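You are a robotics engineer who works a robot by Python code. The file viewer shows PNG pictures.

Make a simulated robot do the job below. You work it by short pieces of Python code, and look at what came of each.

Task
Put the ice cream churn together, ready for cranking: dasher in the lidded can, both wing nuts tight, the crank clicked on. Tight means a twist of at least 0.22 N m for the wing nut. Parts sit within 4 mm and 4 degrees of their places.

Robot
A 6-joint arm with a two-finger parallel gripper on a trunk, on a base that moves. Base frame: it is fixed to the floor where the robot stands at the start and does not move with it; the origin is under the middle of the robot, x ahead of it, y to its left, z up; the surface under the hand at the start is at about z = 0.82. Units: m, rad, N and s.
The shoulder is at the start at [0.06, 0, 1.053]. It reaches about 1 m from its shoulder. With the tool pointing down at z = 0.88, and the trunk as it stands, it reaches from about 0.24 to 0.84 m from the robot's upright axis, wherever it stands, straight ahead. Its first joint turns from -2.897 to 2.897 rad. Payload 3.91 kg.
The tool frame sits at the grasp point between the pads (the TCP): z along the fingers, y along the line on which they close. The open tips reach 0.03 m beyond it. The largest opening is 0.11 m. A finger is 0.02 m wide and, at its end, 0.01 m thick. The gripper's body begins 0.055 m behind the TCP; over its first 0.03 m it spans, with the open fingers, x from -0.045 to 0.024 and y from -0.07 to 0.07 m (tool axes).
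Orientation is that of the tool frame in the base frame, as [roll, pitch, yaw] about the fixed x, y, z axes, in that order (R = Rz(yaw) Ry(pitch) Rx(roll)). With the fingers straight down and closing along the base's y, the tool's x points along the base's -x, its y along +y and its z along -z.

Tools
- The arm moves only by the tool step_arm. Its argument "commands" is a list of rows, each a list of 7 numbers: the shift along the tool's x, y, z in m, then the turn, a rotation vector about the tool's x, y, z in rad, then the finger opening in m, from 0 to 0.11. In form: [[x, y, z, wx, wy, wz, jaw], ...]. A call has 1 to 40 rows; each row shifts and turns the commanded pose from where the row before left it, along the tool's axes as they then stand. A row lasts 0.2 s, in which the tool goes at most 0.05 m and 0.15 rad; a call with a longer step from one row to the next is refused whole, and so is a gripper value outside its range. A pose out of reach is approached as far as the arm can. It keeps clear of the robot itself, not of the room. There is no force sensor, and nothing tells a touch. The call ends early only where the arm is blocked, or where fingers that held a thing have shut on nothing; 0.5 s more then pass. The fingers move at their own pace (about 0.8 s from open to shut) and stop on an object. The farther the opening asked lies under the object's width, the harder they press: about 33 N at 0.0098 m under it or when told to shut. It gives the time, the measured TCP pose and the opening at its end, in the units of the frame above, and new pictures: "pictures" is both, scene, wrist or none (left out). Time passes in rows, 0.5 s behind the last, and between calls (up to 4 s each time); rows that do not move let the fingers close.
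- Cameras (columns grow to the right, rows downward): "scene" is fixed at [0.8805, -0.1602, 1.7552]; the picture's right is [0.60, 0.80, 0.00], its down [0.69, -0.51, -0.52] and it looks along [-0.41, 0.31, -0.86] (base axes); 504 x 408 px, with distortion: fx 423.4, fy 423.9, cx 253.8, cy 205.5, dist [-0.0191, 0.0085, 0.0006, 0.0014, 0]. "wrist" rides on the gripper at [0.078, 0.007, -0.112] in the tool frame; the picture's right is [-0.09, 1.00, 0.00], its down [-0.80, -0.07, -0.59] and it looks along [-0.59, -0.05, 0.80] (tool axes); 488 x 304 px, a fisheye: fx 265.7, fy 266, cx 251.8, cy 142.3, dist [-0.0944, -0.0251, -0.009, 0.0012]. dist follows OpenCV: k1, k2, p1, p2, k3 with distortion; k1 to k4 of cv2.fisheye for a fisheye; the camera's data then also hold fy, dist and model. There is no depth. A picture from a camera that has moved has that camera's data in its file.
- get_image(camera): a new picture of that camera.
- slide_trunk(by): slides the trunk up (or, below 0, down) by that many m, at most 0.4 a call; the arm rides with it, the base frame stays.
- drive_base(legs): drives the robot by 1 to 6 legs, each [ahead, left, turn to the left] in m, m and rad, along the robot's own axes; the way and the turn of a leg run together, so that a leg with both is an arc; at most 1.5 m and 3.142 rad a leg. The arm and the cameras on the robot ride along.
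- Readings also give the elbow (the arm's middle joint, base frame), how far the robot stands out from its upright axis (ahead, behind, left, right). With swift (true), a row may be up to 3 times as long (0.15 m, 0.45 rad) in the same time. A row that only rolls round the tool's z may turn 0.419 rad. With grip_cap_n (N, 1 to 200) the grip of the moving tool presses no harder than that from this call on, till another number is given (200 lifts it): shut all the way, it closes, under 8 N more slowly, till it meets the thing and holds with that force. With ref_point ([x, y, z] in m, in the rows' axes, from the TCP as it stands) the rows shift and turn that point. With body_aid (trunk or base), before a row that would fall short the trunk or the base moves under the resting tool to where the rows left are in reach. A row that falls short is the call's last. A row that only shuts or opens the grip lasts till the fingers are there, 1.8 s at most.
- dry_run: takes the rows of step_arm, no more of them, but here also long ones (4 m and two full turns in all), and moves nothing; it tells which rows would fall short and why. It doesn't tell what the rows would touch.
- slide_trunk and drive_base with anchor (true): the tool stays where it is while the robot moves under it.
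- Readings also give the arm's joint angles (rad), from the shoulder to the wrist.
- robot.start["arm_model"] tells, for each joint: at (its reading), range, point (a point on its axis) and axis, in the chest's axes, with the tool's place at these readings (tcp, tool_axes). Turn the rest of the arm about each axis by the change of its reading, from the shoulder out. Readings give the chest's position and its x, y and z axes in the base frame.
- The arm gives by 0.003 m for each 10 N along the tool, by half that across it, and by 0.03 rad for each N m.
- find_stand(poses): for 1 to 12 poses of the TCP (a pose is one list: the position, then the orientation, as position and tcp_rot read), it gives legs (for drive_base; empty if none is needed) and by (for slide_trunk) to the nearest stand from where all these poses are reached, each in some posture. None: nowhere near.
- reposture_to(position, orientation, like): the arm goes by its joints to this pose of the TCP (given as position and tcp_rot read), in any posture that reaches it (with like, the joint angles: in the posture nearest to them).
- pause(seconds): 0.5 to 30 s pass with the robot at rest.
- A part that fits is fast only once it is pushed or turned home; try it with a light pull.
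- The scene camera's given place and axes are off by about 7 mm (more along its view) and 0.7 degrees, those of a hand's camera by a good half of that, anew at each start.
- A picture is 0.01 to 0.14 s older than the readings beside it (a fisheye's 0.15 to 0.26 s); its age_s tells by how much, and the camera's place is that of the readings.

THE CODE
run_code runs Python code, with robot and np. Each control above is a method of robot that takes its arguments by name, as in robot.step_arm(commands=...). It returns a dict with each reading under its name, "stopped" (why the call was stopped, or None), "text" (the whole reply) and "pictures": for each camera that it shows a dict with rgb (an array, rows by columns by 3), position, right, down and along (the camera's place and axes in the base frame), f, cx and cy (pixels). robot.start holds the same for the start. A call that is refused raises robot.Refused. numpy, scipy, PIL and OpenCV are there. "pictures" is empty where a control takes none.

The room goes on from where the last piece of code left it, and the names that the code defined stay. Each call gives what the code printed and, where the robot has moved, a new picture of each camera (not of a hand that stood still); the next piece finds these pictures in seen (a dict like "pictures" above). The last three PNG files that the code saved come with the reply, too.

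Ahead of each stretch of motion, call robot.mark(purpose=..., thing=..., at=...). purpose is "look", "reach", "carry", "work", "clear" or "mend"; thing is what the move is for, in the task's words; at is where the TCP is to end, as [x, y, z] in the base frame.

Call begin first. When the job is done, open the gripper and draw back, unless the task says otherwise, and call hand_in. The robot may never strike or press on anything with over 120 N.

Request:
begin()

```text
The code runs in /workdir/runs/start0.
time_s: 0.0
position: [0.4764, 0.2047, 1.1743]
tcp_rot: [-3.141, -0.001, 3.14]
gripper_width: 0.11
joint angles: [-0.599, 0.365, 0.0, 1.323, 0.0, 1.454, 0.599]
elbow: [0.1494, 0.0612, 1.4736]
trunk travel left (down, up): [-0.468, 0.072]
robot x, y, heading: [0.0042, -0.0016, 0.003]
stands out: [0.526, 0.28, 0.308, 0.28]
chest position: [0.001, 0.0009, 1.0526]
chest axes: [[1.0, 0.0, -0.0007], [0.0, 1.0, -0.0007], [0.0007, 0.0007, 1.0]]
at 0 s; pictures: scene, wrist
```

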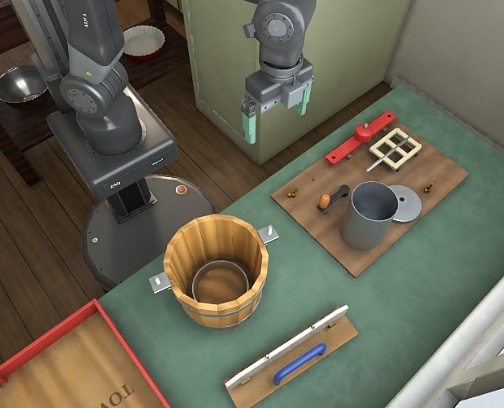

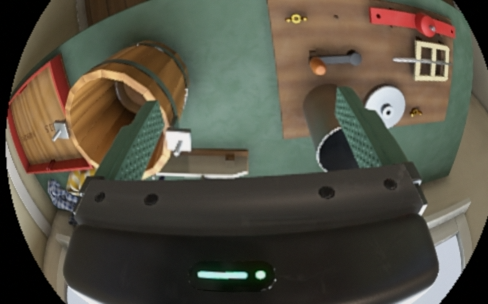

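```python
from PIL import Image
import cv2, pprint
s=robot.start
for k,v in s.items():
    if k!='pictures': print(k, v)
for c,p in s['pictures'].items():
    print(c,{k:v for k,v in p.items() if k!='rgb'})
def up(p,name,box=None,k=4):
    im=Image.fromarray(p['rgb'] if isinstance(p,dict) else p)
    if box: im=im.crop(box)
    im=im.resize((int(im.width*k),int(im.height*k)),Image.BICUBIC); im.save(name)
up(s['pictures']['scene'],'a.png',(260,90,480,290),5)
up(s['pictures']['scene'],'b.png',(130,190,380,408),4)
up(s['pictures']['wrist'],'c.png',(260,0,488,200),5)
```

```text
stopped None
text time_s: 0.0
position: [0.4764, 0.2047, 1.1743]
tcp_rot: [-3.141, -0.001, 3.14]
gripper_width: 0.11
joint angles: [-0.599, 0.365, 0.0, 1.323, 0.0, 1.454, 0.599]
elbow: [0.1494, 0.0612, 1.4736]
trunk travel left (down, up): [-0.468, 0.072]
robot x, y, heading: [0.0042, -0.0016, 0.003]
stands out: [0.526, 0.28, 0.308, 0.28]
chest position: [0.001, 0.0009, 1.0526]
chest axes: [[1.0, 0.0, -0.0007], [0.0, 1.0, -0.0007], [0.0007, 0.0007, 1.0]]
time_s 0.0
position [0.4764, 0.2047, 1.1743]
tcp_rot [-3.141, -0.001, 3.14]
gripper_width 0.11
joint angles [-0.599, 0.365, 0.0, 1.323, 0.0, 1.454, 0.599]
elbow [0.1494, 0.0612, 1.4736]
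trunk travel left (down, up) [-0.468, 0.072]
robot x, y, heading [0.0042, -0.0016, 0.003]
stands out [0.526, 0.28, 0.308, 0.28]
chest position [0.001, 0.0009, 1.0526]
chest axes [[1.0, 0.0, -0.0007], [0.0, 1.0, -0.0007], [0.0007, 0.0007, 1.0]]
arm_model {'at': [-0.59795, 0.36477, 0.0, 1.32226, 0.0, 1.45456, 0.59795], 'range': [[-2.86234, 2.86234], [-1.46608, 2.05949], [0.0, 0.0], [0.03491, 2.6529], [-2.86234, 2.86234], [-2.00713, 2.00713], [-3.00197, 3.00197]], 'point': [[0.0594, -0.0006, -0.1798], [0.0593, -0.0007, 0.0002], [0.0973, 0.0251, 0.1207], [0.1472, 0.059, 0.4198], [0.2371, 0.1202, 0.3569], [0.4747, 0.2033, 0.3287], [0.4747, 0.2034, 0.2587]], 'axis': [[0.0007, 0.0007, -1.0], [-0.5629, 0.8265, 0.0002], [0.0, 0.0, 0.0], [-0.5629, 0.8265, 0.0002], [0.821, 0.5592, -0.1151], [-0.5629, 0.8265, 0.0002], [0.0007, 0.0007, -1.0]], 'slides': [False, False, False, False, False, False, False], 'tcp': [0.4748, 0.2035, 0.1237], 'tool_axes': [[-1.0, 0.0, -0.0007], [0.0, 1.0, 0.0007], [0.0007, 0.0007, -1.0]]}
scene {'position': array([ 0.8805, -0.1602,  1.7552]), 'right': array([0.5953, 0.8035, 0.    ]), 'down': array([ 0.6882, -0.5099, -0.5161]), 'along': array([-0.4147,  0.3073, -0.8565]), 'f': 423.4, 'cx': 253.8, 'cy': 205.5, 'fy': 423.9, 'dist': array([-0.0191,  0.0085,  0.0006,  0.0014,  0.    ]), 'model': 'radial', 'age_s': 0.071}
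wrist {'position': array([0.3981, 0.2124, 1.2859]), 'right': array([ 8.830e-02,  9.961e-01, -6.000e-04]), 'down': array([ 0.8007, -0.0706,  0.5949]), 'along': array([ 0.5926, -0.053 , -0.8037]), 'f': 265.7, 'cx': 251.8, 'cy': 142.3, 'fy': 266.0, 'dist': array([-0.0944, -0.0251, -0.009 ,  0.0012]), 'model': 'fisheye', 'age_s': 0.202}
at 0 s; pictures: a.png, b.png, c.png
```

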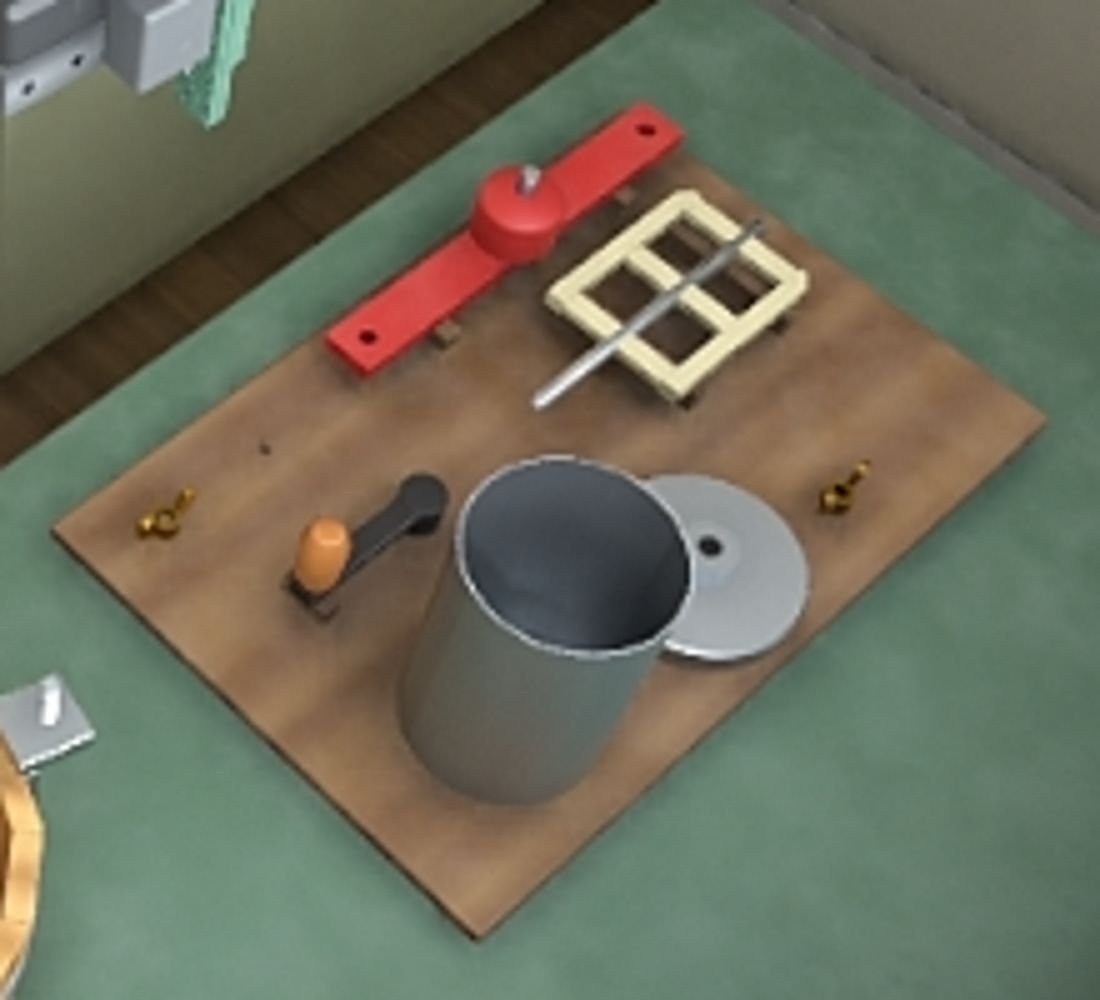

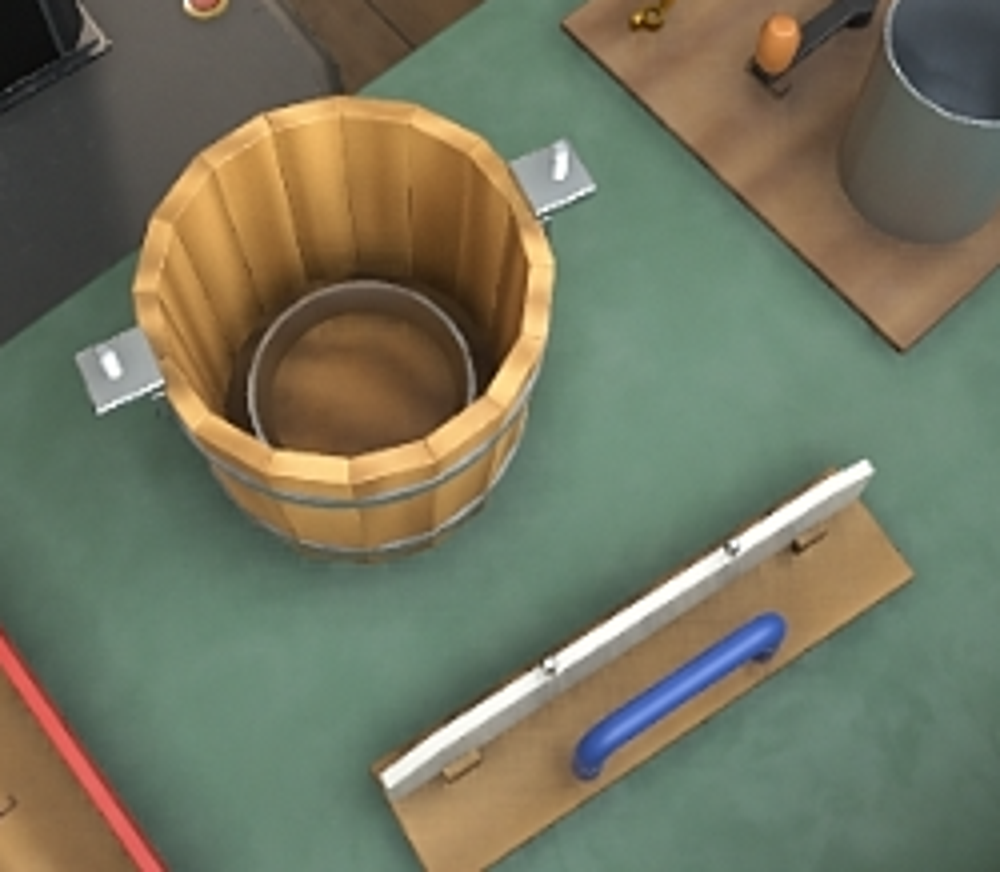

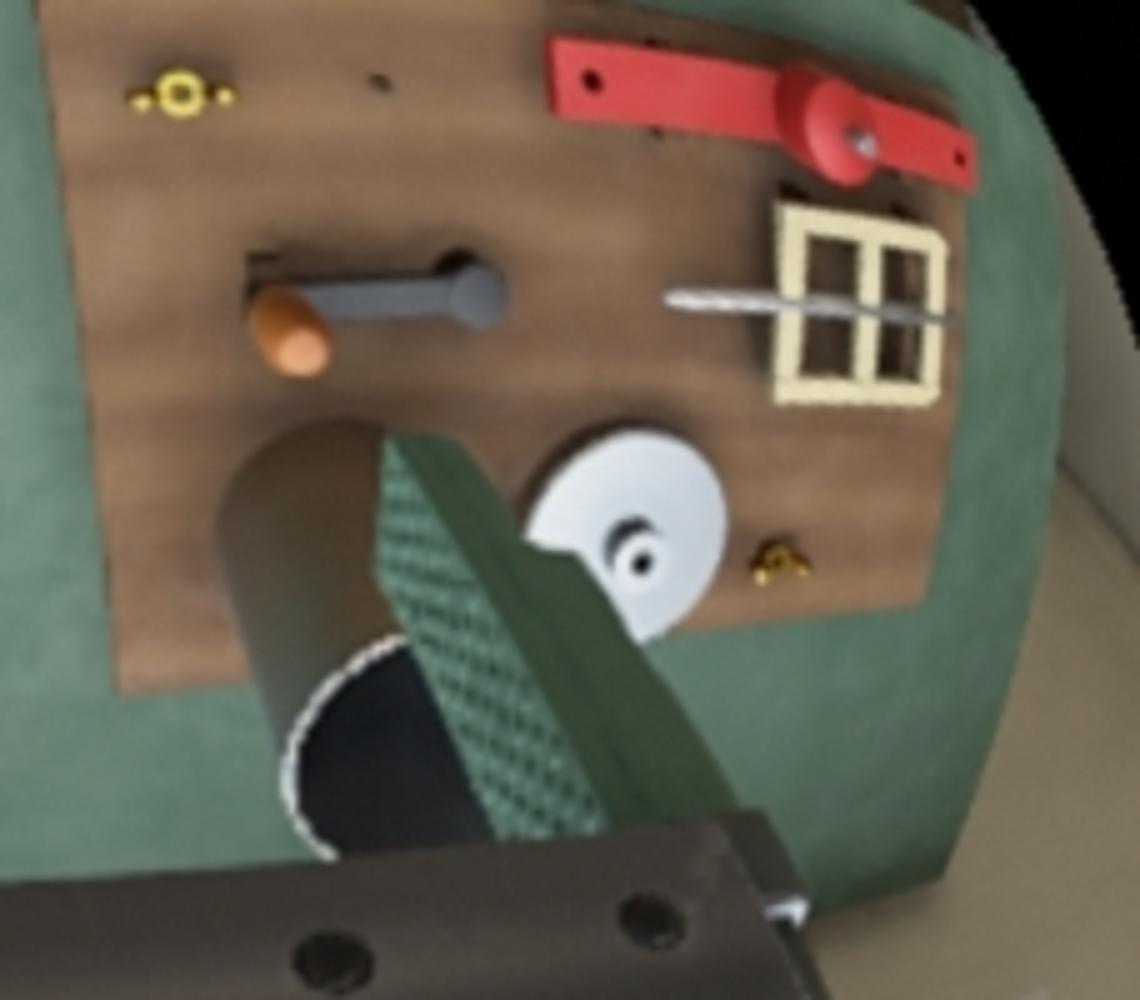

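```python
from scipy.spatial.transform import Rotation as Rot
from scipy.optimize import least_squares
np.set_printoptions(precision=4,suppress=True,linewidth=160)
def camR(p): return np.array([p['right'],p['down'],p['along']],float).T
def Kof(p): return np.array([[p['f'],0,p['cx']],[0,p.get('fy',p['f']),p['cy']],[0,0,1]],float)
def ray(p,uv):
    uv=np.array(uv,float).reshape(-1,1,2)
    if p['model']=='fisheye': n=cv2.fisheye.undistortPoints(uv,Kof(p),np.array(p['dist'],float))
    else: n=cv2.undistortPoints(uv,Kof(p),np.array(p['dist'],float))
    n=n.reshape(-1,2); d=np.c_[n,np.ones(len(n))]@camR(p).T
    d/=np.linalg.norm(d,axis=1)[:,None]
    return d
def onz(p,uv,z):
    d=ray(p,uv); o=np.array(p['position'],float)
    r=o+d*((z-o[2])/d[:,2])[:,None]
    return r[0] if len(r)==1 else r
def proj(p,X):
    X=np.array(X,float).reshape(-1,3); c=(X-p['position'])@np.linalg.inv(camR(p)).T
    if p['model']=='fisheye':
        r=np.hypot(c[:,0],c[:,1]); th=np.arctan2(r,c[:,2]); k=p['dist']
        td=th*(1+k[0]*th**2+k[1]*th**4+k[2]*th**6+k[3]*th**8)
        s=td/np.maximum(r,1e-12)
        uv=np.c_[p['f']*c[:,0]*s+p['cx'],p['fy']*c[:,1]*s+p['cy']]
    else:
        uv=cv2.projectPoints(c.reshape(-1,1,3),np.zeros(3),np.zeros(3),Kof(p),np.array(p['dist'],float))[0].reshape(-1,2)
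    return uv[0] if len(uv)==1 else uv
def tri(*obs):
    A=np.zeros((3,3));b=np.zeros(3)
    for p,uv in obs:
        d=ray(p,uv)[0];M=np.eye(3)-np.outer(d,d);A+=M;b+=M@p['position']
    X=np.linalg.solve(A,b)
    return X,[np.round(proj(p,X)-uv,1) for p,uv in obs]
S0=s['pictures']['scene'];W0=s['pictures']['wrist']
def A(u,v): return (260+(u+.5)/5-.5,90+(v+.5)/5-.5)
def C(u,v): return (260+(u+.5)/5-.5,(v+.5)/5-.5)
def B(u,v): return (130+(u+.5)/4-.5,190+(v+.5)/4-.5)
pts={'nut1':(A(166,519),C(182,92)),'hole1':(A(368,336),C(592,80)),'hole2':(A(646,130),C(960,158)),'spig':(A(530,172),C(868,146)),
'dtop':(A(538,405),C(667,297)),'dbot':(A(762,224),C(956,320)),'lidhole':(A(710,546),C(642,563)),'nut2':(A(838,492),C(778,560)),
'knob':(A(327,530),C(308,352)),'hub':(A(423,494),C(480,296)),'boardc':(A(478,936),C(119,693)),'boardc2':(A(1046,418),C(924,600)),'knot':(A(265,448),C(379,81))}
for k,(a,c) in pts.items(): print(k,*tri((S0,a),(W0,c)))
up(W0,'c.png',(30,20,270,200),5)
```

```text
nut1 [0.4702 0.2753 0.8407] [array([ 2.2, -0.5]), array([-3.1, -1.4])]
hole1 [0.4535 0.4225 0.8648] [array([ 1.5, -1. ]), array([-2.5, -1. ])]
hole2 [0.4419 0.6361 0.8758] [array([ 0.7, -1.1]), array([-1.1, -0.4])]
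spig [0.448  0.5271 0.9179] [array([ 0.8, -1. ]), array([-1.4, -0.5])]
dtop [0.5382 0.4629 0.8628] [array([ 1. , -0.8]), array([-1.5, -0.6])]
dbot [0.5258 0.6407 0.8712] [array([ 0.7, -1. ]), array([-1. , -0.3])]
lidhole [0.6529 0.4655 0.8689] [array([ 0.8, -0.6]), array([-1. , -0.4])]
nut2 [0.6643 0.5564 0.8506] [array([ 0.9, -0.9]), array([-1.1, -0.4])]
knob [0.5473 0.3041 0.9019] [array([ 1.9, -0.8]), array([-2.8, -1.2])]
hub [0.5426 0.3807 0.859 ] [array([ 1.6, -0.9]), array([-2.3, -1. ])]
boardc [0.7279 0.2481 0.8302] [array([ 0.9, -0.3]), array([-1. , -0.4])]
boardc2 [0.6959 0.6884 0.8411] [array([ 0.6, -0.8]), array([-0.7, -0.3])]
knot [0.4652 0.3466 0.8391] [array([ 2.1, -0.9]), array([-3. , -1.3])]
at 0 s; pictures: c.png
```

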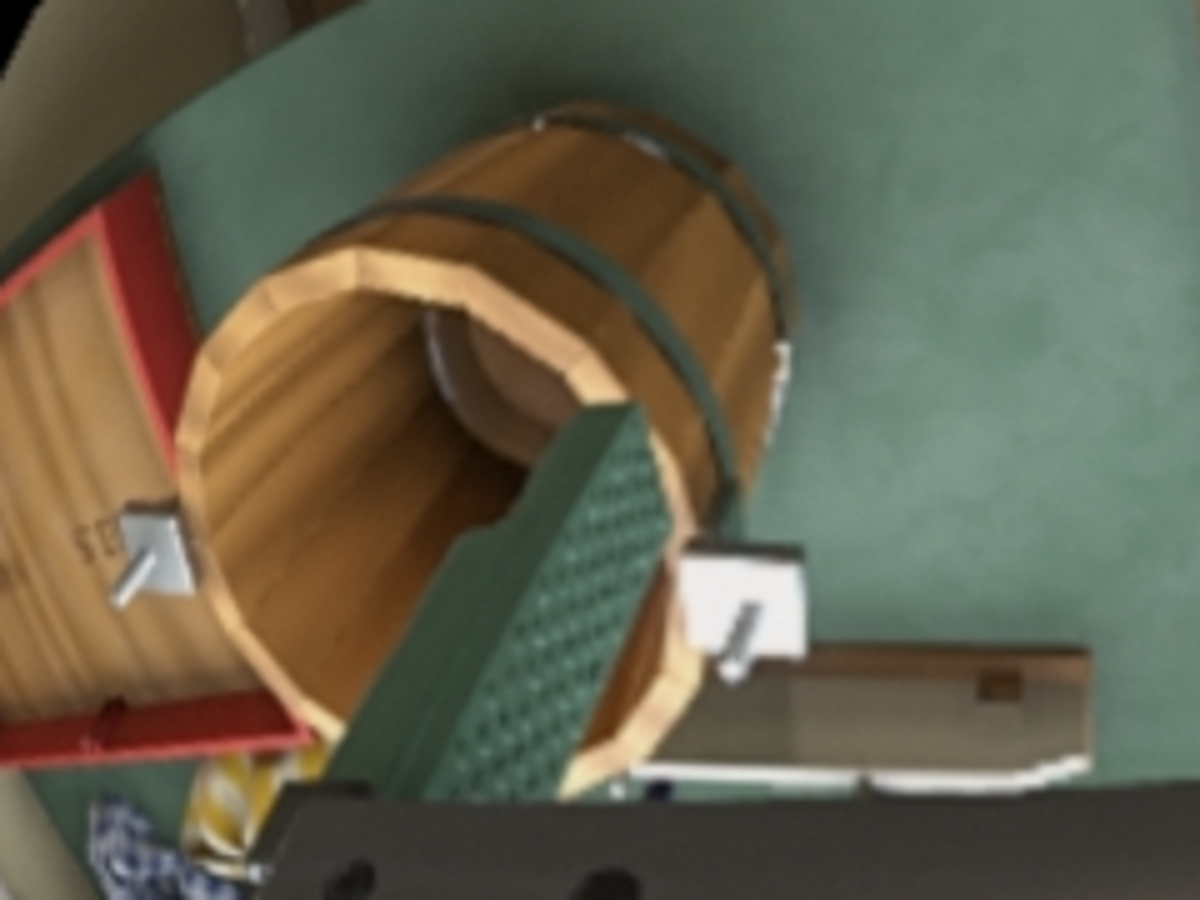

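```python
def D(u,v): return (30+(u+.5)/5-.5,20+(v+.5)/5-.5)
pts.update({'stud1top':(B(562,146),D(730,672)),'stud1base':(B(558,174),D(750,607)),'stud2top':(B(104,353),D(119,600)),'stud2base':(B(114,374),D(151,553)),
'p1a':(B(563,138),D(804,560)),'p1b':(B(596,184),D(807,656)),'p2a':(B(75,353),D(120,514)),'p2b':(B(98,409),D(133,591)),'wboard':(B(868,461),D(1090,761))})
for k,(a,c) in list(pts.items())[13:]: print(k,*tri((S0,a),(W0,c)))
def fitcirc(P):
    P=np.array(P);M=np.c_[2*P[:,:2],np.ones(len(P))];x=np.linalg.lstsq(M,(P[:,:2]**2).sum(1),rcond=None)[0]
    r=np.sqrt(x[2]+x[0]**2+x[1]**2);return x[:2],r,np.std(np.linalg.norm(P[:,:2]-x[:2],axis=1))
rimS=[A(*q) for q in [(459,535),(480,483),(555,456),(640,483),(692,570),(670,628),(595,654),(510,622),(472,582)]]
rimW=[C(*q) for q in [(400,640),(350,668),(310,715),(289,775),(300,820),(330,855)]]
for z in (0.95,0.96,0.97,0.98,0.99,1.0):
    print(z,fitcirc(onz(S0,rimS,z)),fitcirc(onz(W0,rimW,z)))
baseS=[A(*q) for q in [(399,690),(410,740),(450,785),(520,803),(575,785),(605,750)]]
print(fitcirc(onz(S0,baseS,0.83)))
baseW=[C(*q) for q in [(217,520),(240,470),(290,432),(340,420),(380,428)]]
print(fitcirc(onz(W0,baseW,0.83)))
ring=[B(*q) for q in [(250,390),(268,332),(310,295),(365,283),(420,298),(460,335),(473,385),(263,435)]]
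for z in (0.83,0.84,0.85,0.86):print(z,fitcirc(onz(S0,ring,z)))
rimB=[B(*q) for q in [(135,290),(153,218),(200,156),(266,113),(342,96),(420,106),(487,143),(535,198),(555,265),(545,338),(504,407),(437,460),(352,485),(268,476),(195,432)]]
for z in (0.98,1.0,1.02):print(z,fitcirc(onz(S0,rimB,z)))
up(S0,'a.png',(225,40,335,160),8)
```

```text
stud1top [0.5899 0.0973 1.0369] [array([ 1.3, -0.1]), array([-1.7, -0.9])]
stud1base [0.59   0.0962 1.009 ] [array([ 1.4, -0.1]), array([-1.8, -0.9])]
stud2top [ 0.5497 -0.1329  1.0315] [array([1.6, 0.6]), array([-1.2, -0.7])]
stud2base [ 0.5492 -0.1335  1.005 ] [array([1.5, 0.5]), array([-1.1, -0.6])]
p1a [0.576  0.1127 1.0081] [array([ 2.3, -0.2]), array([-3.2, -1.6])]
p1b [0.6062 0.1082 1.0103] [array([ 1.7, -0.2]), array([-2.3, -1.1])]
p2a [ 0.5305 -0.1428  1.0062] [array([1.8, 0.7]), array([-1.4, -0.8])]
p2b [ 0.5608 -0.1486  1.0097] [array([1. , 0.4]), array([-0.7, -0.4])]
wboard [0.7715 0.1681 0.8796] [array([ 1.1, -0.3]), array([-1.1, -0.5])]
0.95 (array([0.6401, 0.3551]), np.float64(0.05174773156010517), np.float64(0.0010009075619442005)) (array([0.6792, 0.3519]), np.float64(0.05422121464953188), np.float64(0.0002700321756058246))
0.96 (array([0.6431, 0.3487]), np.float64(0.05110506226601714), np.float64(0.0009884770159687467)) (array([0.6708, 0.3478]), np.float64(0.052607007604296555), np.float64(0.00026199311113403917))
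0.97 (array([0.6461, 0.3423]), np.float64(0.05046239297192685), np.float64(0.0009760464699933173)) (array([0.6624, 0.3436]), np.float64(0.05099280055906591), np.float64(0.0002539540466623184))
0.98 (array([0.649 , 0.3359]), np.float64(0.04981972367783672), np.float64(0.0009636159240178311)) (array([0.6541, 0.3395]), np.float64(0.049378593513820304), np.float64(0.00024591498219060003))
0.99 (array([0.652 , 0.3295]), np.float64(0.04917705438374294), np.float64(0.0009511853780423686)) (array([0.6457, 0.3353]), np.float64(0.04776438646858365), np.float64(0.0002378759177188567))
1.0 (array([0.655 , 0.3231]), np.float64(0.048534385089658384), np.float64(0.0009387548320668913)) (array([0.6373, 0.3312]), np.float64(0.04615017942335343), np.float64(0.00022983685324710898))
(array([0.6479, 0.3385]), np.float64(0.05144595477785794), np.float64(0.00043336396440426535))
(array([0.6559, 0.3395]), np.float64(0.04869530933390971), np.float64(0.0001894154490685355))
0.83 (array([ 0.5584, -0.0181]), np.float64(0.06329788604495876), np.float64(0.0007695201839625142))
0.84 (array([ 0.5619, -0.0196]), np.float64(0.0626137324992962), np.float64(0.000761202845182097))
0.85 (array([ 0.5653, -0.0212]), np.float64(0.061929578953625684), np.float64(0.0007528855064017102))
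0.86 (array([ 0.5688, -0.0227]), np.float64(0.061245425407959055), np.float64(0.0007445681676213084))
0.98 (array([ 0.56  , -0.0167]), np.float64(0.1042187532917976), np.float64(0.00047006843648372956))
1.0 (array([ 0.5683, -0.0204]), np.float64(0.10152993096744443), np.float64(0.0004579407678438003))
1.02 (array([ 0.5766, -0.0241]), np.float64(0.0988411086430986), np.float64(0.00044581309920386516))
at 0 s; pictures: a.png
```

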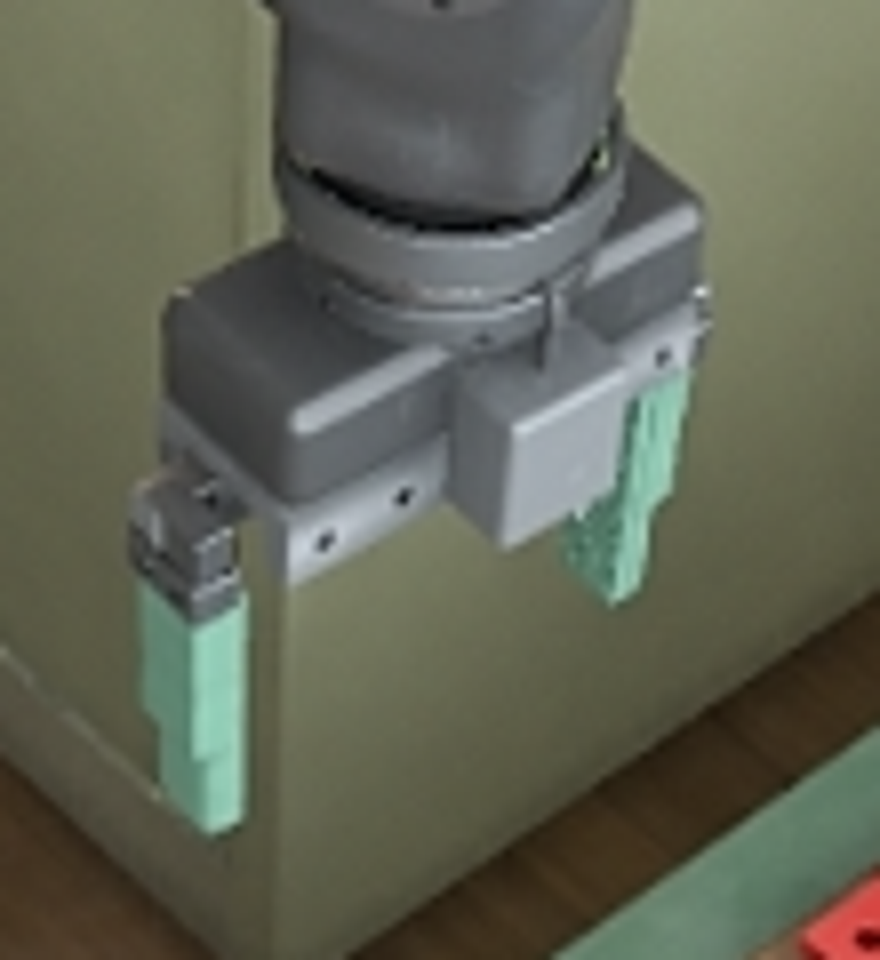

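```python
from PIL import ImageDraw
def Rof(r): return Rot.from_euler('xyz',r['tcp_rot']).as_matrix()
def show(p,name,box=None,k=4,pts=None,lines=None,grid=0,gamma=1.0):
    a=p['rgb']
    if gamma!=1: a=(255*(a/255.)**gamma).astype(np.uint8)
    im=Image.fromarray(a)
    if box is None: box=(0,0,im.width,im.height)
    box=tuple(int(b) for b in box)
    im=im.crop(box); im=im.resize((int(im.width*k),int(im.height*k)),Image.BICUBIC)
    d=ImageDraw.Draw(im)
    T=lambda uv:((uv[0]-box[0]+.5)*k-.5,(uv[1]-box[1]+.5)*k-.5)
    if grid:
        for u in range(-(-box[0]//grid)*grid,box[2],grid):
            x=T((u,0))[0]; d.line([(x,0),(x,8)],fill=(255,255,0)); d.text((x+2,8),str(u),fill=(255,255,0))
        for v in range(-(-box[1]//grid)*grid,box[3],grid):
            y=T((0,v))[1]; d.line([(0,y),(8,y)],fill=(255,255,0)); d.text((10,y-5),str(v),fill=(255,255,0))
    if pts is not None:
        for uv in np.atleast_2d(proj(p,pts)):
            x,y=T(uv); d.line([(x-5,y),(x+5,y)],fill=(255,0,255)); d.line([(x,y-5),(x,y+5)],fill=(255,0,255))
    for L in (lines or []):
        d.line([T(uv) for uv in proj(p,L)],fill=(0,255,255))
    im.save(name); return im
def circ(c,r,n=60,R=np.eye(3)):
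    t=np.linspace(0,2*np.pi,n); return np.array(c)+np.c_[r*np.cos(t),r*np.sin(t),0*t]@R.T
def fingerlines(r,w=None):
    w=r['gripper_width'] if w is None else w
    R=Rof(r);P=np.array(r['position']);L=[]
    for sg in (1,-1):
        L.append(P+np.array([[.01,sg*w/2,-.03],[.01,sg*w/2,0],[.01,sg*w/2,.03],[-.01,sg*w/2,.03],[-.01,sg*w/2,0],[-.01,sg*w/2,-.03]])@R.T)
        L.append(P+np.array([[.01,sg*w/2,.03],[.01,sg*(w/2+.01),.03],[-.01,sg*(w/2+.01),.03],[-.01,sg*w/2,.03]])@R.T)
    return L
show(S0,'a.png',(225,60,335,160),9,lines=fingerlines(s),grid=10)
show(W0,'b.png',(90,80,200,190),9,lines=fingerlines(s),grid=10)
show(W0,'c.png',(310,70,420,180),9,lines=fingerlines(s),grid=10)
```

```text
at 0 s; pictures: a.png, b.png, c.png
```

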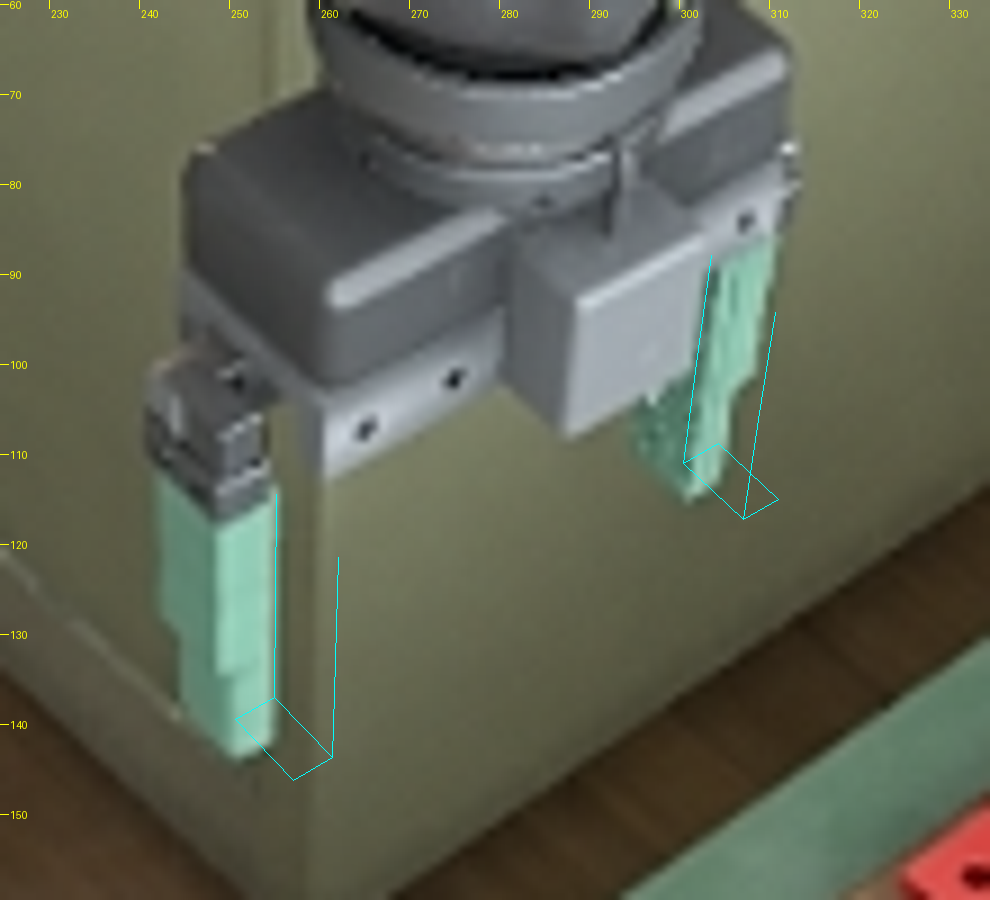

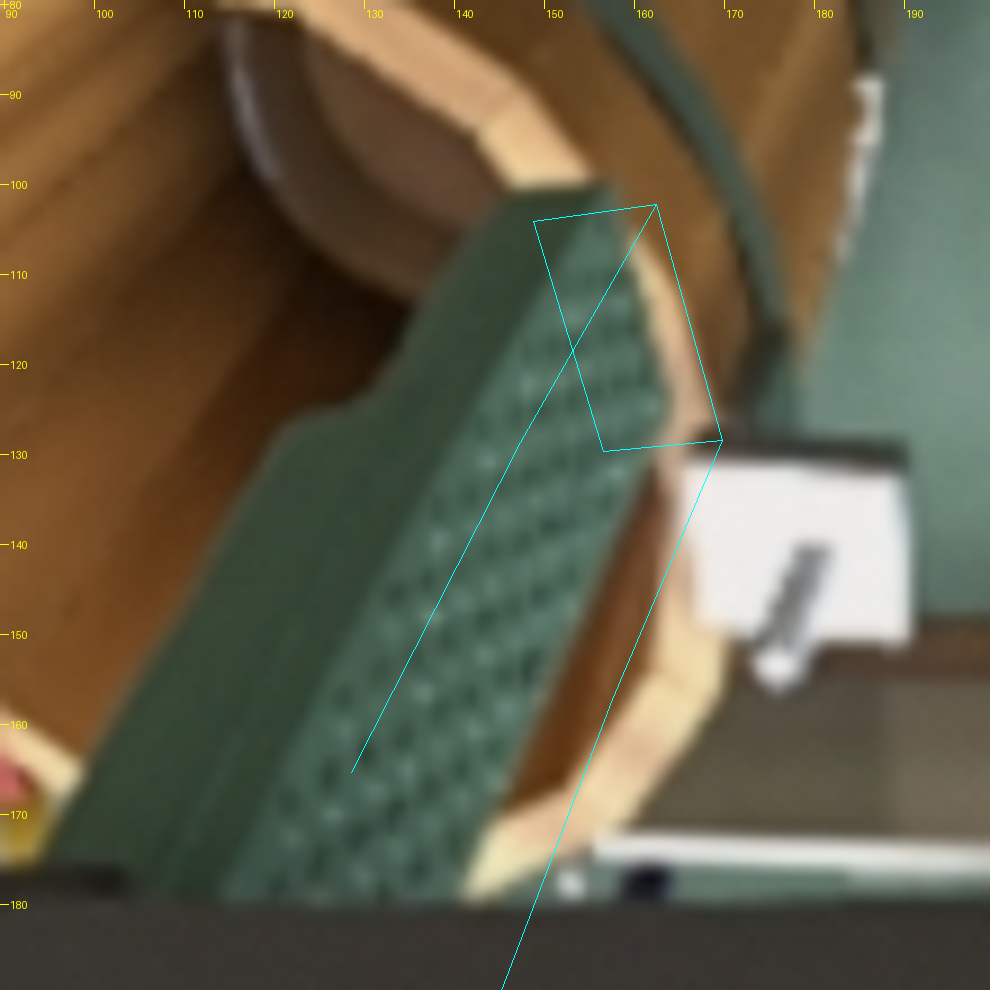

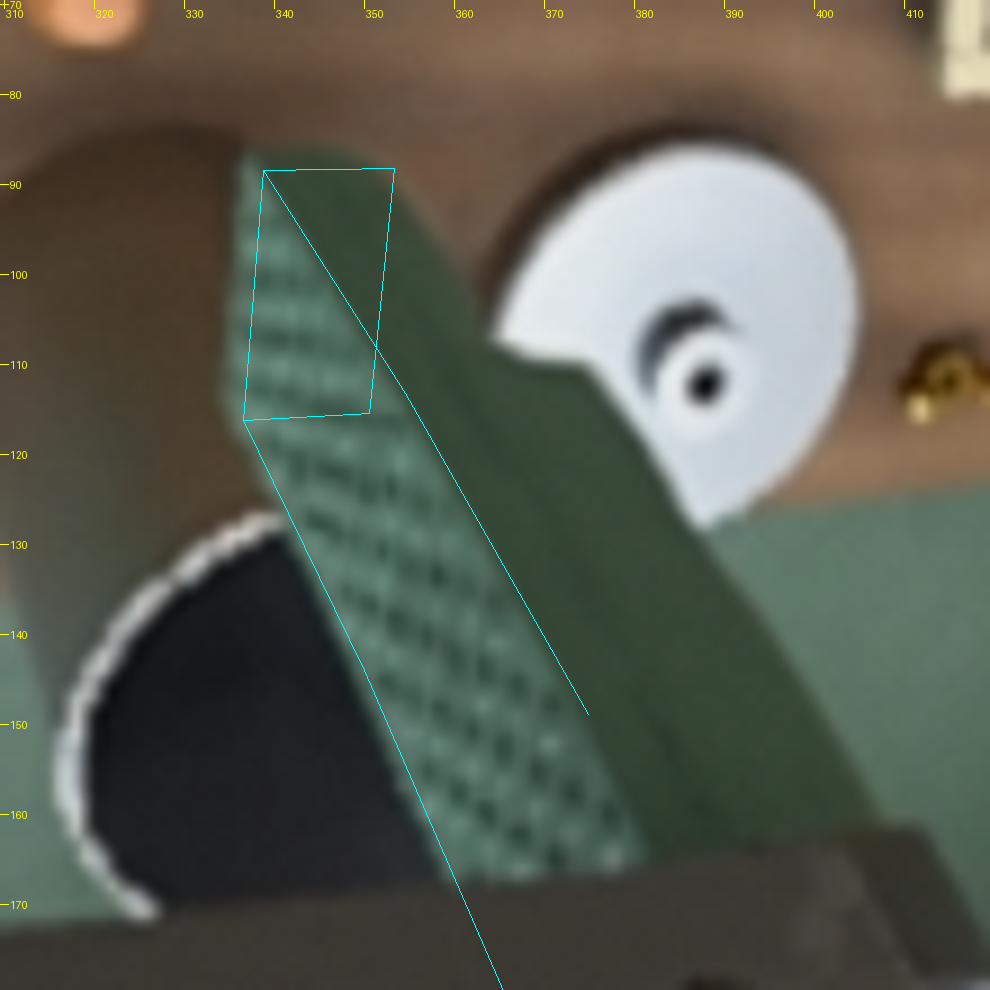

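```python
def px(box,k): return lambda u,v:(box[0]+(u+.5)/k-.5,box[1]+(v+.5)/k-.5)
cal={'s':np.zeros(6),'w':np.zeros(6)}
def fix(p,c=None,dp=None):
    c=cal['w' if p['model']=='fisheye' else 's'] if c is None else c
    R=camR(p); U,_,Vt=np.linalg.svd(R); R=U@Vt
    q=dict(p); q['position']=np.array(p['position'])+R@c[:3]; R2=R@Rot.from_rotvec(c[3:]).as_matrix()
    if dp is not None:
        q['position']=q['position']+dp[:3]; R2=Rot.from_rotvec(dp[3:]).as_matrix()@R2
    q['right'],q['down'],q['along']=R2.T
    return q
V={'S':S0,'W0':W0}; RD={'W0':s}
OBS=[]  # (landmark, view, uv, sigma)
for k,(a,c) in pts.items():
    sg=1.2 if k in('p1a','p2a','p2b','wboard','knob','nut2') else .5
    OBS+= [(k,'S',a,sg),(k,'W0',c,sg)]
def toolpt(r,t): return np.array(r['position'])+Rof(r)@np.array(t)
KN=[]   # known points (view, X, uv, sigma)
for t,uv in [((.01,-.055,.03),(157.0,99.9)),((-.01,-.055,.03),(164.6,125.1)),((.01,.055,.03),(336.6,86.0)),((-.01,.055,.03),(334.1,114.2))]: KN.append(('W0',toolpt(s,t),uv,.8))
for t,uv in [((-.01,-.065,.03),(250.9,144.2)),((-.01,-.055,.03),(254.8,141.9)),((-.01,.055,.03),(301.2,115.4)),((-.01,.065,.03),(304.6,113.2)),((.01,.055,.03),(294.6,109))]: KN.append(('S',toolpt(s,t),uv,1.0))
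SAMEZ=[('hole1','hole2'),('stud1top','stud2top'),('stud1base','stud2base'),('boardc','boardc2'),('boardc','knot')]
LM={};DP={}
def BA(verbose=True):
    names=sorted({o[0] for o in OBS}); names=[n for n in names if sum(o[0]==n for o in OBS)>1]
    ix={n:i for i,n in enumerate(names)}
    X0=np.array([tri(*[(fix(V[o[1]]),o[2]) for o in OBS if o[0]==n])[0] for n in names])
    wv=[v for v in V if v!='S' and any(o[1]==v for o in OBS)]
    grp={v:[o for o in OBS if o[1]==v and o[0] in ix] for v in ['S']+wv}
    n0=12+6*len(wv)
    def f(x,det=False):
        X=x[n0:].reshape(-1,3); r=[];dd=[]
        for v,g in grp.items():
            c=x[:6] if v=='S' else x[6:12]
            dp=None if v=='S' else x[12+6*wv.index(v):18+6*wv.index(v)]
            e=np.atleast_2d(proj(fix(V[v],c,dp),X[[ix[o[0]] for o in g]]))-np.array([o[2] for o in g])
            r.append((e/np.array([o[3] for o in g])[:,None]).ravel()); dd+=[(o[0],v,q) for o,q in zip(g,e)]
        for v in {k[0] for k in KN}:
            g=[k for k in KN if k[0]==v]
            e=np.atleast_2d(proj(fix(V[v],x[:6] if v=='S' else x[6:12]),[k[1] for k in g]))-np.array([k[2] for k in g])
            r.append((e/np.array([k[3] for k in g])[:,None]).ravel()); dd+=[('known',v,q) for q in e]
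        if det: return dd
        r.append([(X[ix[a],2]-X[ix[b],2])/.0005 for a,b in SAMEZ])
        r.append([(np.linalg.norm(X[ix['hole1']]-X[ix['hole2']])-np.linalg.norm(X[ix['stud1base']]-X[ix['stud2base']]))/.0005])
        for n in('stud1','stud2'): r.append((X[ix[n+'top'],:2]-X[ix[n+'base'],:2])/.0005)
        r.append(x[:6]/np.array([.005,.005,.008,.008,.008,.008])); r.append(x[6:12]/np.array([.003,.003,.004,.005,.005,.005]))
        r.append((x[12:n0].reshape(-1,6)/np.array([.0004]*3+[.001]*3)).ravel())
        return np.concatenate(r)
    x0=np.r_[cal['s'],cal['w'],np.zeros(6*len(wv)),X0.ravel()]
    o=least_squares(f,x0,x_scale=1e-3,loss='soft_l1',f_scale=1.5,max_nfev=60)
    x=o.x; cal['s']=x[:6];cal['w']=x[6:12]
    sd=np.sqrt(np.diag(np.linalg.inv(o.jac.T@o.jac)))
    for i,v in enumerate(wv): DP[v]=x[12+6*i:18+6*i]
    for n in names: LM[n]=x[n0:].reshape(-1,3)[ix[n]]
    print('cal',cal,'\nsd',sd[:12],'cost',o.cost,len(o.fun))
    if verbose:
        for n in names:
            if not n.startswith('_'): print(n,LM[n],sd[n0:].reshape(-1,3)[ix[n]])
    print('big:',[(a,b,np.round(q,1)) for a,b,q in f(x,True) if np.abs(q).max()>1.2])
def cam(v): return fix(V[v],None,DP.get(v))
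BA()
for z in (0.97,0.975,0.98,0.985,0.99):
    print(z,fitcirc(onz(cam('S'),rimS,z)),fitcirc(onz(cam('W0'),rimW,z)))
```

```text
cal {'s': array([0.0008, 0.0027, 0.006 , 0.0001, 0.013 , 0.0055]), 'w': array([ 0.0028,  0.0007,  0.0028, -0.0038,  0.0004, -0.0068])} 
sd [0.0032 0.0033 0.0062 0.0042 0.0038 0.004  0.0006 0.0008 0.0008 0.0047 0.0034 0.0032] cost 10.243598473788984 134
boardc [0.736  0.2538 0.8259] [0.0028 0.0018 0.0041]
boardc2 [0.7071 0.7077 0.8258] [0.0031 0.005  0.0041]
dbot [0.5331 0.6649 0.8499] [0.0024 0.005  0.0048]
dtop [0.5458 0.4766 0.8479] [0.0019 0.0032 0.0045]
hole1 [0.4592 0.4357 0.8491] [0.0018 0.0028 0.0043]
hole2 [0.4454 0.6657 0.849 ] [0.0023 0.0042 0.0043]
hub [0.5503 0.3906 0.848 ] [0.0018 0.0023 0.0043]
knob [0.5548 0.3118 0.8944] [0.0024 0.0026 0.0055]
knot [0.4717 0.3568 0.8259] [0.0018 0.002  0.0041]
lidhole [0.6624 0.4772 0.8574] [0.0024 0.0031 0.0041]
nut1 [0.4772 0.2823 0.8345] [0.0016 0.0016 0.0045]
nut2 [0.6745 0.5717 0.8364] [0.0034 0.0058 0.0067]
p1a [0.5829 0.1181 1.0064] [0.0021 0.0018 0.0032]
p1b [0.6129 0.1131 1.0087] [0.0016 0.0012 0.0022]
p2a [ 0.5364 -0.1347  1.0089] [0.0024 0.0033 0.0034]
p2b [ 0.5665 -0.1406  1.0119] [0.0024 0.0033 0.0034]
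spig [0.4524 0.5488 0.8966] [0.0019 0.0041 0.0044]
stud1base [0.5965 0.1012 1.0076] [0.0015 0.0012 0.0021]
stud1top [0.5965 0.1015 1.0346] [0.0015 0.0011 0.0019]
stud2base [ 0.5551 -0.1254  1.0076] [0.0018 0.0026 0.0021]
stud2top [ 0.5552 -0.1253  1.0344] [0.0017 0.0026 0.0019]
wboard [0.7788 0.173  0.8774] [0.0035 0.0024 0.005 ]
big: []
0.97 (array([0.6567, 0.3485]), np.float64(0.050255180085376217), np.float64(0.0008800719110765651)) (array([0.6641, 0.3463]), np.float64(0.05105790769291322), np.float64(0.00025239065692929494))
0.975 (array([0.6581, 0.3452]), np.float64(0.0499324899641004), np.float64(0.0008744209411420087)) (array([0.6599, 0.3442]), np.float64(0.05024522532681806), np.float64(0.000248373386235602))
0.98 (array([0.6596, 0.3419]), np.float64(0.04960979984282341), np.float64(0.0008687699712074499)) (array([0.6557, 0.3421]), np.float64(0.0494325429607169), np.float64(0.0002443561155418814))
0.985 (array([0.661 , 0.3387]), np.float64(0.04928710972154607), np.float64(0.0008631190012728656)) (array([0.6515, 0.34  ]), np.float64(0.04861986059459802), np.float64(0.00024033884484822565))
0.99 (array([0.6624, 0.3354]), np.float64(0.048964419600265666), np.float64(0.0008574680313382796)) (array([0.6473, 0.3379]), np.float64(0.04780717822850318), np.float64(0.00023632157415449893))
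at 0 s; pictures: none, as the robot has not moved
```

```python
from scipy.spatial.transform import Slerp
DOWN=np.diag([-1.,1,-1])
def Rz(deg): return Rot.from_euler('z',deg,degrees=True).as_matrix()
def Rax(ax,deg): ax=np.array(ax,float); return Rot.from_rotvec(ax/np.linalg.norm(ax)*np.radians(deg)).as_matrix()
def yawof(R): return np.degrees(np.arctan2(-R[0,1],R[1,1]))
st={'P':np.array(s['position']),'R':Rof(s),'J':0.11,'r':s}
def plan(wps,sm=0.4,w=0.7):
    # wps: (P,R,J,speed); None keeps the last value
    P=[st['P']];R=[st['R']];J=[st['J']];T=[0]
    for wp in wps:
        p,r,j,v=wp
        p=P[-1] if p is None else np.array(p,float); r=R[-1] if r is None else r; j=J[-1] if j is None else j
        a=Rot.from_matrix(R[-1].T@r).magnitude()
        T.append(T[-1]+max(np.linalg.norm(p-P[-1])/v,a/w,0.05));P.append(p);R.append(r);J.append(j)
    P=np.array(P);T=np.array(T)
    n=int(np.ceil((T[-1]+sm)/0.2-1e-6)); T*= (n*0.2-sm)/T[-1]
    sl=Slerp(T,Rot.from_matrix(np.array(R)))
    out=[]
    for i in range(1,n+1):
        tt=np.clip(i*0.2-np.linspace(0,sm,21),0,T[-1])
        out.append((np.array([np.interp(tt,T,P[:,k]).mean() for k in range(3)]),sl(tt).mean().as_matrix(),float(np.interp(min(i*0.2,T[-1]),T,J))))
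    return out
def rowsof(poses):
    p,r=st['P'],st['R'];rows=[]
    for P,R,J in poses:
        rows.append([float(x) for x in np.r_[r.T@(P-p),Rot.from_matrix(r.T@R).as_rotvec(),min(max(J,0),0.11)]]);p,r=P,R
    return rows
def report(r):
    print('t',r['time_s'],'stopped',r['stopped'],'pos',r['position'],'err mm',np.round((np.array(r['position'])-st['P'])*1000,1),'rot err deg',np.round(np.degrees(Rot.from_matrix(Rof(r)@st['R'].T).as_rotvec()),2),'jaw',r['gripper_width'],'q',r['joint angles'])
def run(poses,name=None,**kw):
    for i in range(0,len(poses),40):
        ch=poses[i:i+40]; last=i+40>=len(poses)
        if name and last: kw['pictures']='both'
        r=robot.step_arm(commands=rowsof(ch),**kw)
        st['P'],st['R'],st['J']=ch[-1]; st['r']=r; report(r)
        if r['stopped']:
            print(r['text']); st['P']=np.array(r['position']);st['R']=Rof(r); break
    if name and r['pictures']:
        V[name]=r['pictures']['wrist'];SC[name]=r['pictures']['scene'];RD[name]=r
    return r
SC={'W0':S0}
def go(wps,name=None,sm=0.4,w=0.7,**kw): return run(plan(wps,sm,w),name,**kw)
def dry(wps,sm=0.4):
    ps=plan(wps,sm); k=-(-len(ps)//40); ps=ps[::-1][::k][::-1]
    print(robot.dry_run(commands=rowsof(ps))['text'])
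can=np.array([0.6585,0.344]);bk=(LM['stud1base']+LM['stud2base'])/2
dry([((*can,1.06),DOWN,.11,.2),((*can,.97),None,None,.2),((*can,1.21),None,None,.2),((bk[0],bk[1],1.21),None,None,.2),((bk[0],bk[1],.98),None,None,.2)])
robot.mark(purpose='reach',thing='can',at=[can[0],can[1],1.05])
r=go([((can[0]-.01,can[1]-.008,1.09),DOWN,.11,.2),((*can,1.05),DOWN,.11,.12)],'W1')
show(cam('W1'),'a.png',k=2.5,lines=[circ((*can,.977),.05)])
```

```text
every row is in reach
t 3.1 stopped None pos [0.6576, 0.3435, 1.0521] err mm [-0.9 -0.5  2.1] rot err deg [-0.15  0.11 -0.09] jaw 0.11 q [-0.616, 0.979, 0.0, 0.665, 0.0, 1.497, 0.616]
at 3 s; pictures: scene, wrist, a.png
```

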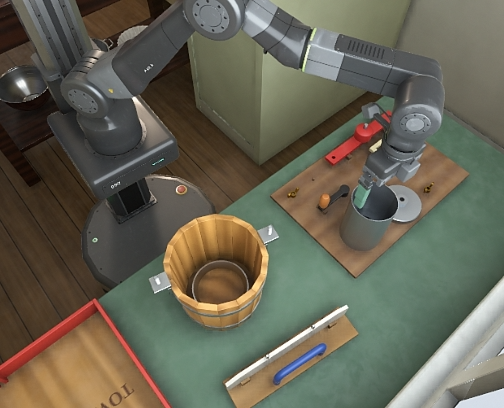

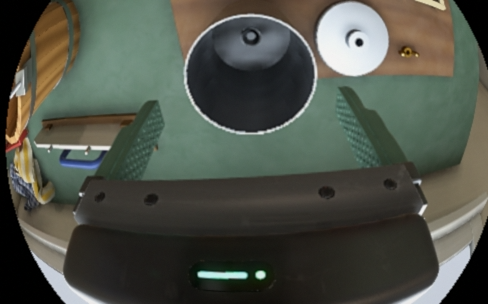

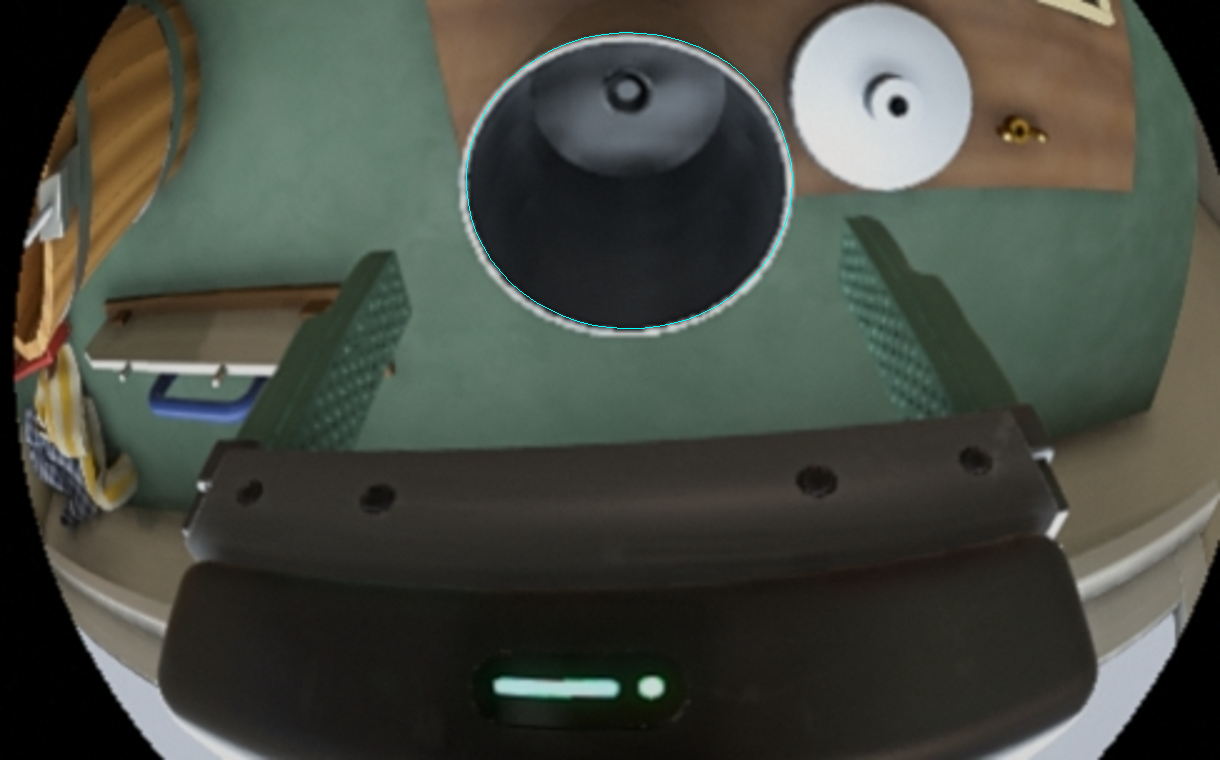

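```python
def snap(name,n=3):
    for c in('wrist','scene'):
        rs=[robot.get_image(camera=c) for _ in range(n)]
        p=dict(rs[-1]['pictures'][c]); p['rgb']=np.mean([q['pictures'][c]['rgb'] for q in rs],0).round().astype(np.uint8)
        (V if c=='wrist' else SC)[name]=p
    r=rs[-1]
    if 'position' in r: RD[name]=r; st['r']=r; report(r)
    else: RD[name]=st['r']; print(r['text'])
old=V['W1']
snap('W1')
print(old['position'],V['W1']['position'],old['along'],V['W1']['along'])
show(cam('W1'),'a.png',(170,0,330,145),7,grid=10,gamma=.7)
show(cam('W1'),'b.png',(305,0,470,100),7,grid=10)
show(fix(SC['W1']),'c.png',(330,90,460,230),8,grid=10,lines=fingerlines(RD['W1']))
```

```text
taken
[0.5807 0.3492 1.1642] [0.5807 0.3492 1.1642] [ 0.5901 -0.0543 -0.8055] [ 0.5901 -0.0543 -0.8055]
at 3 s; pictures: a.png, b.png, c.png
```

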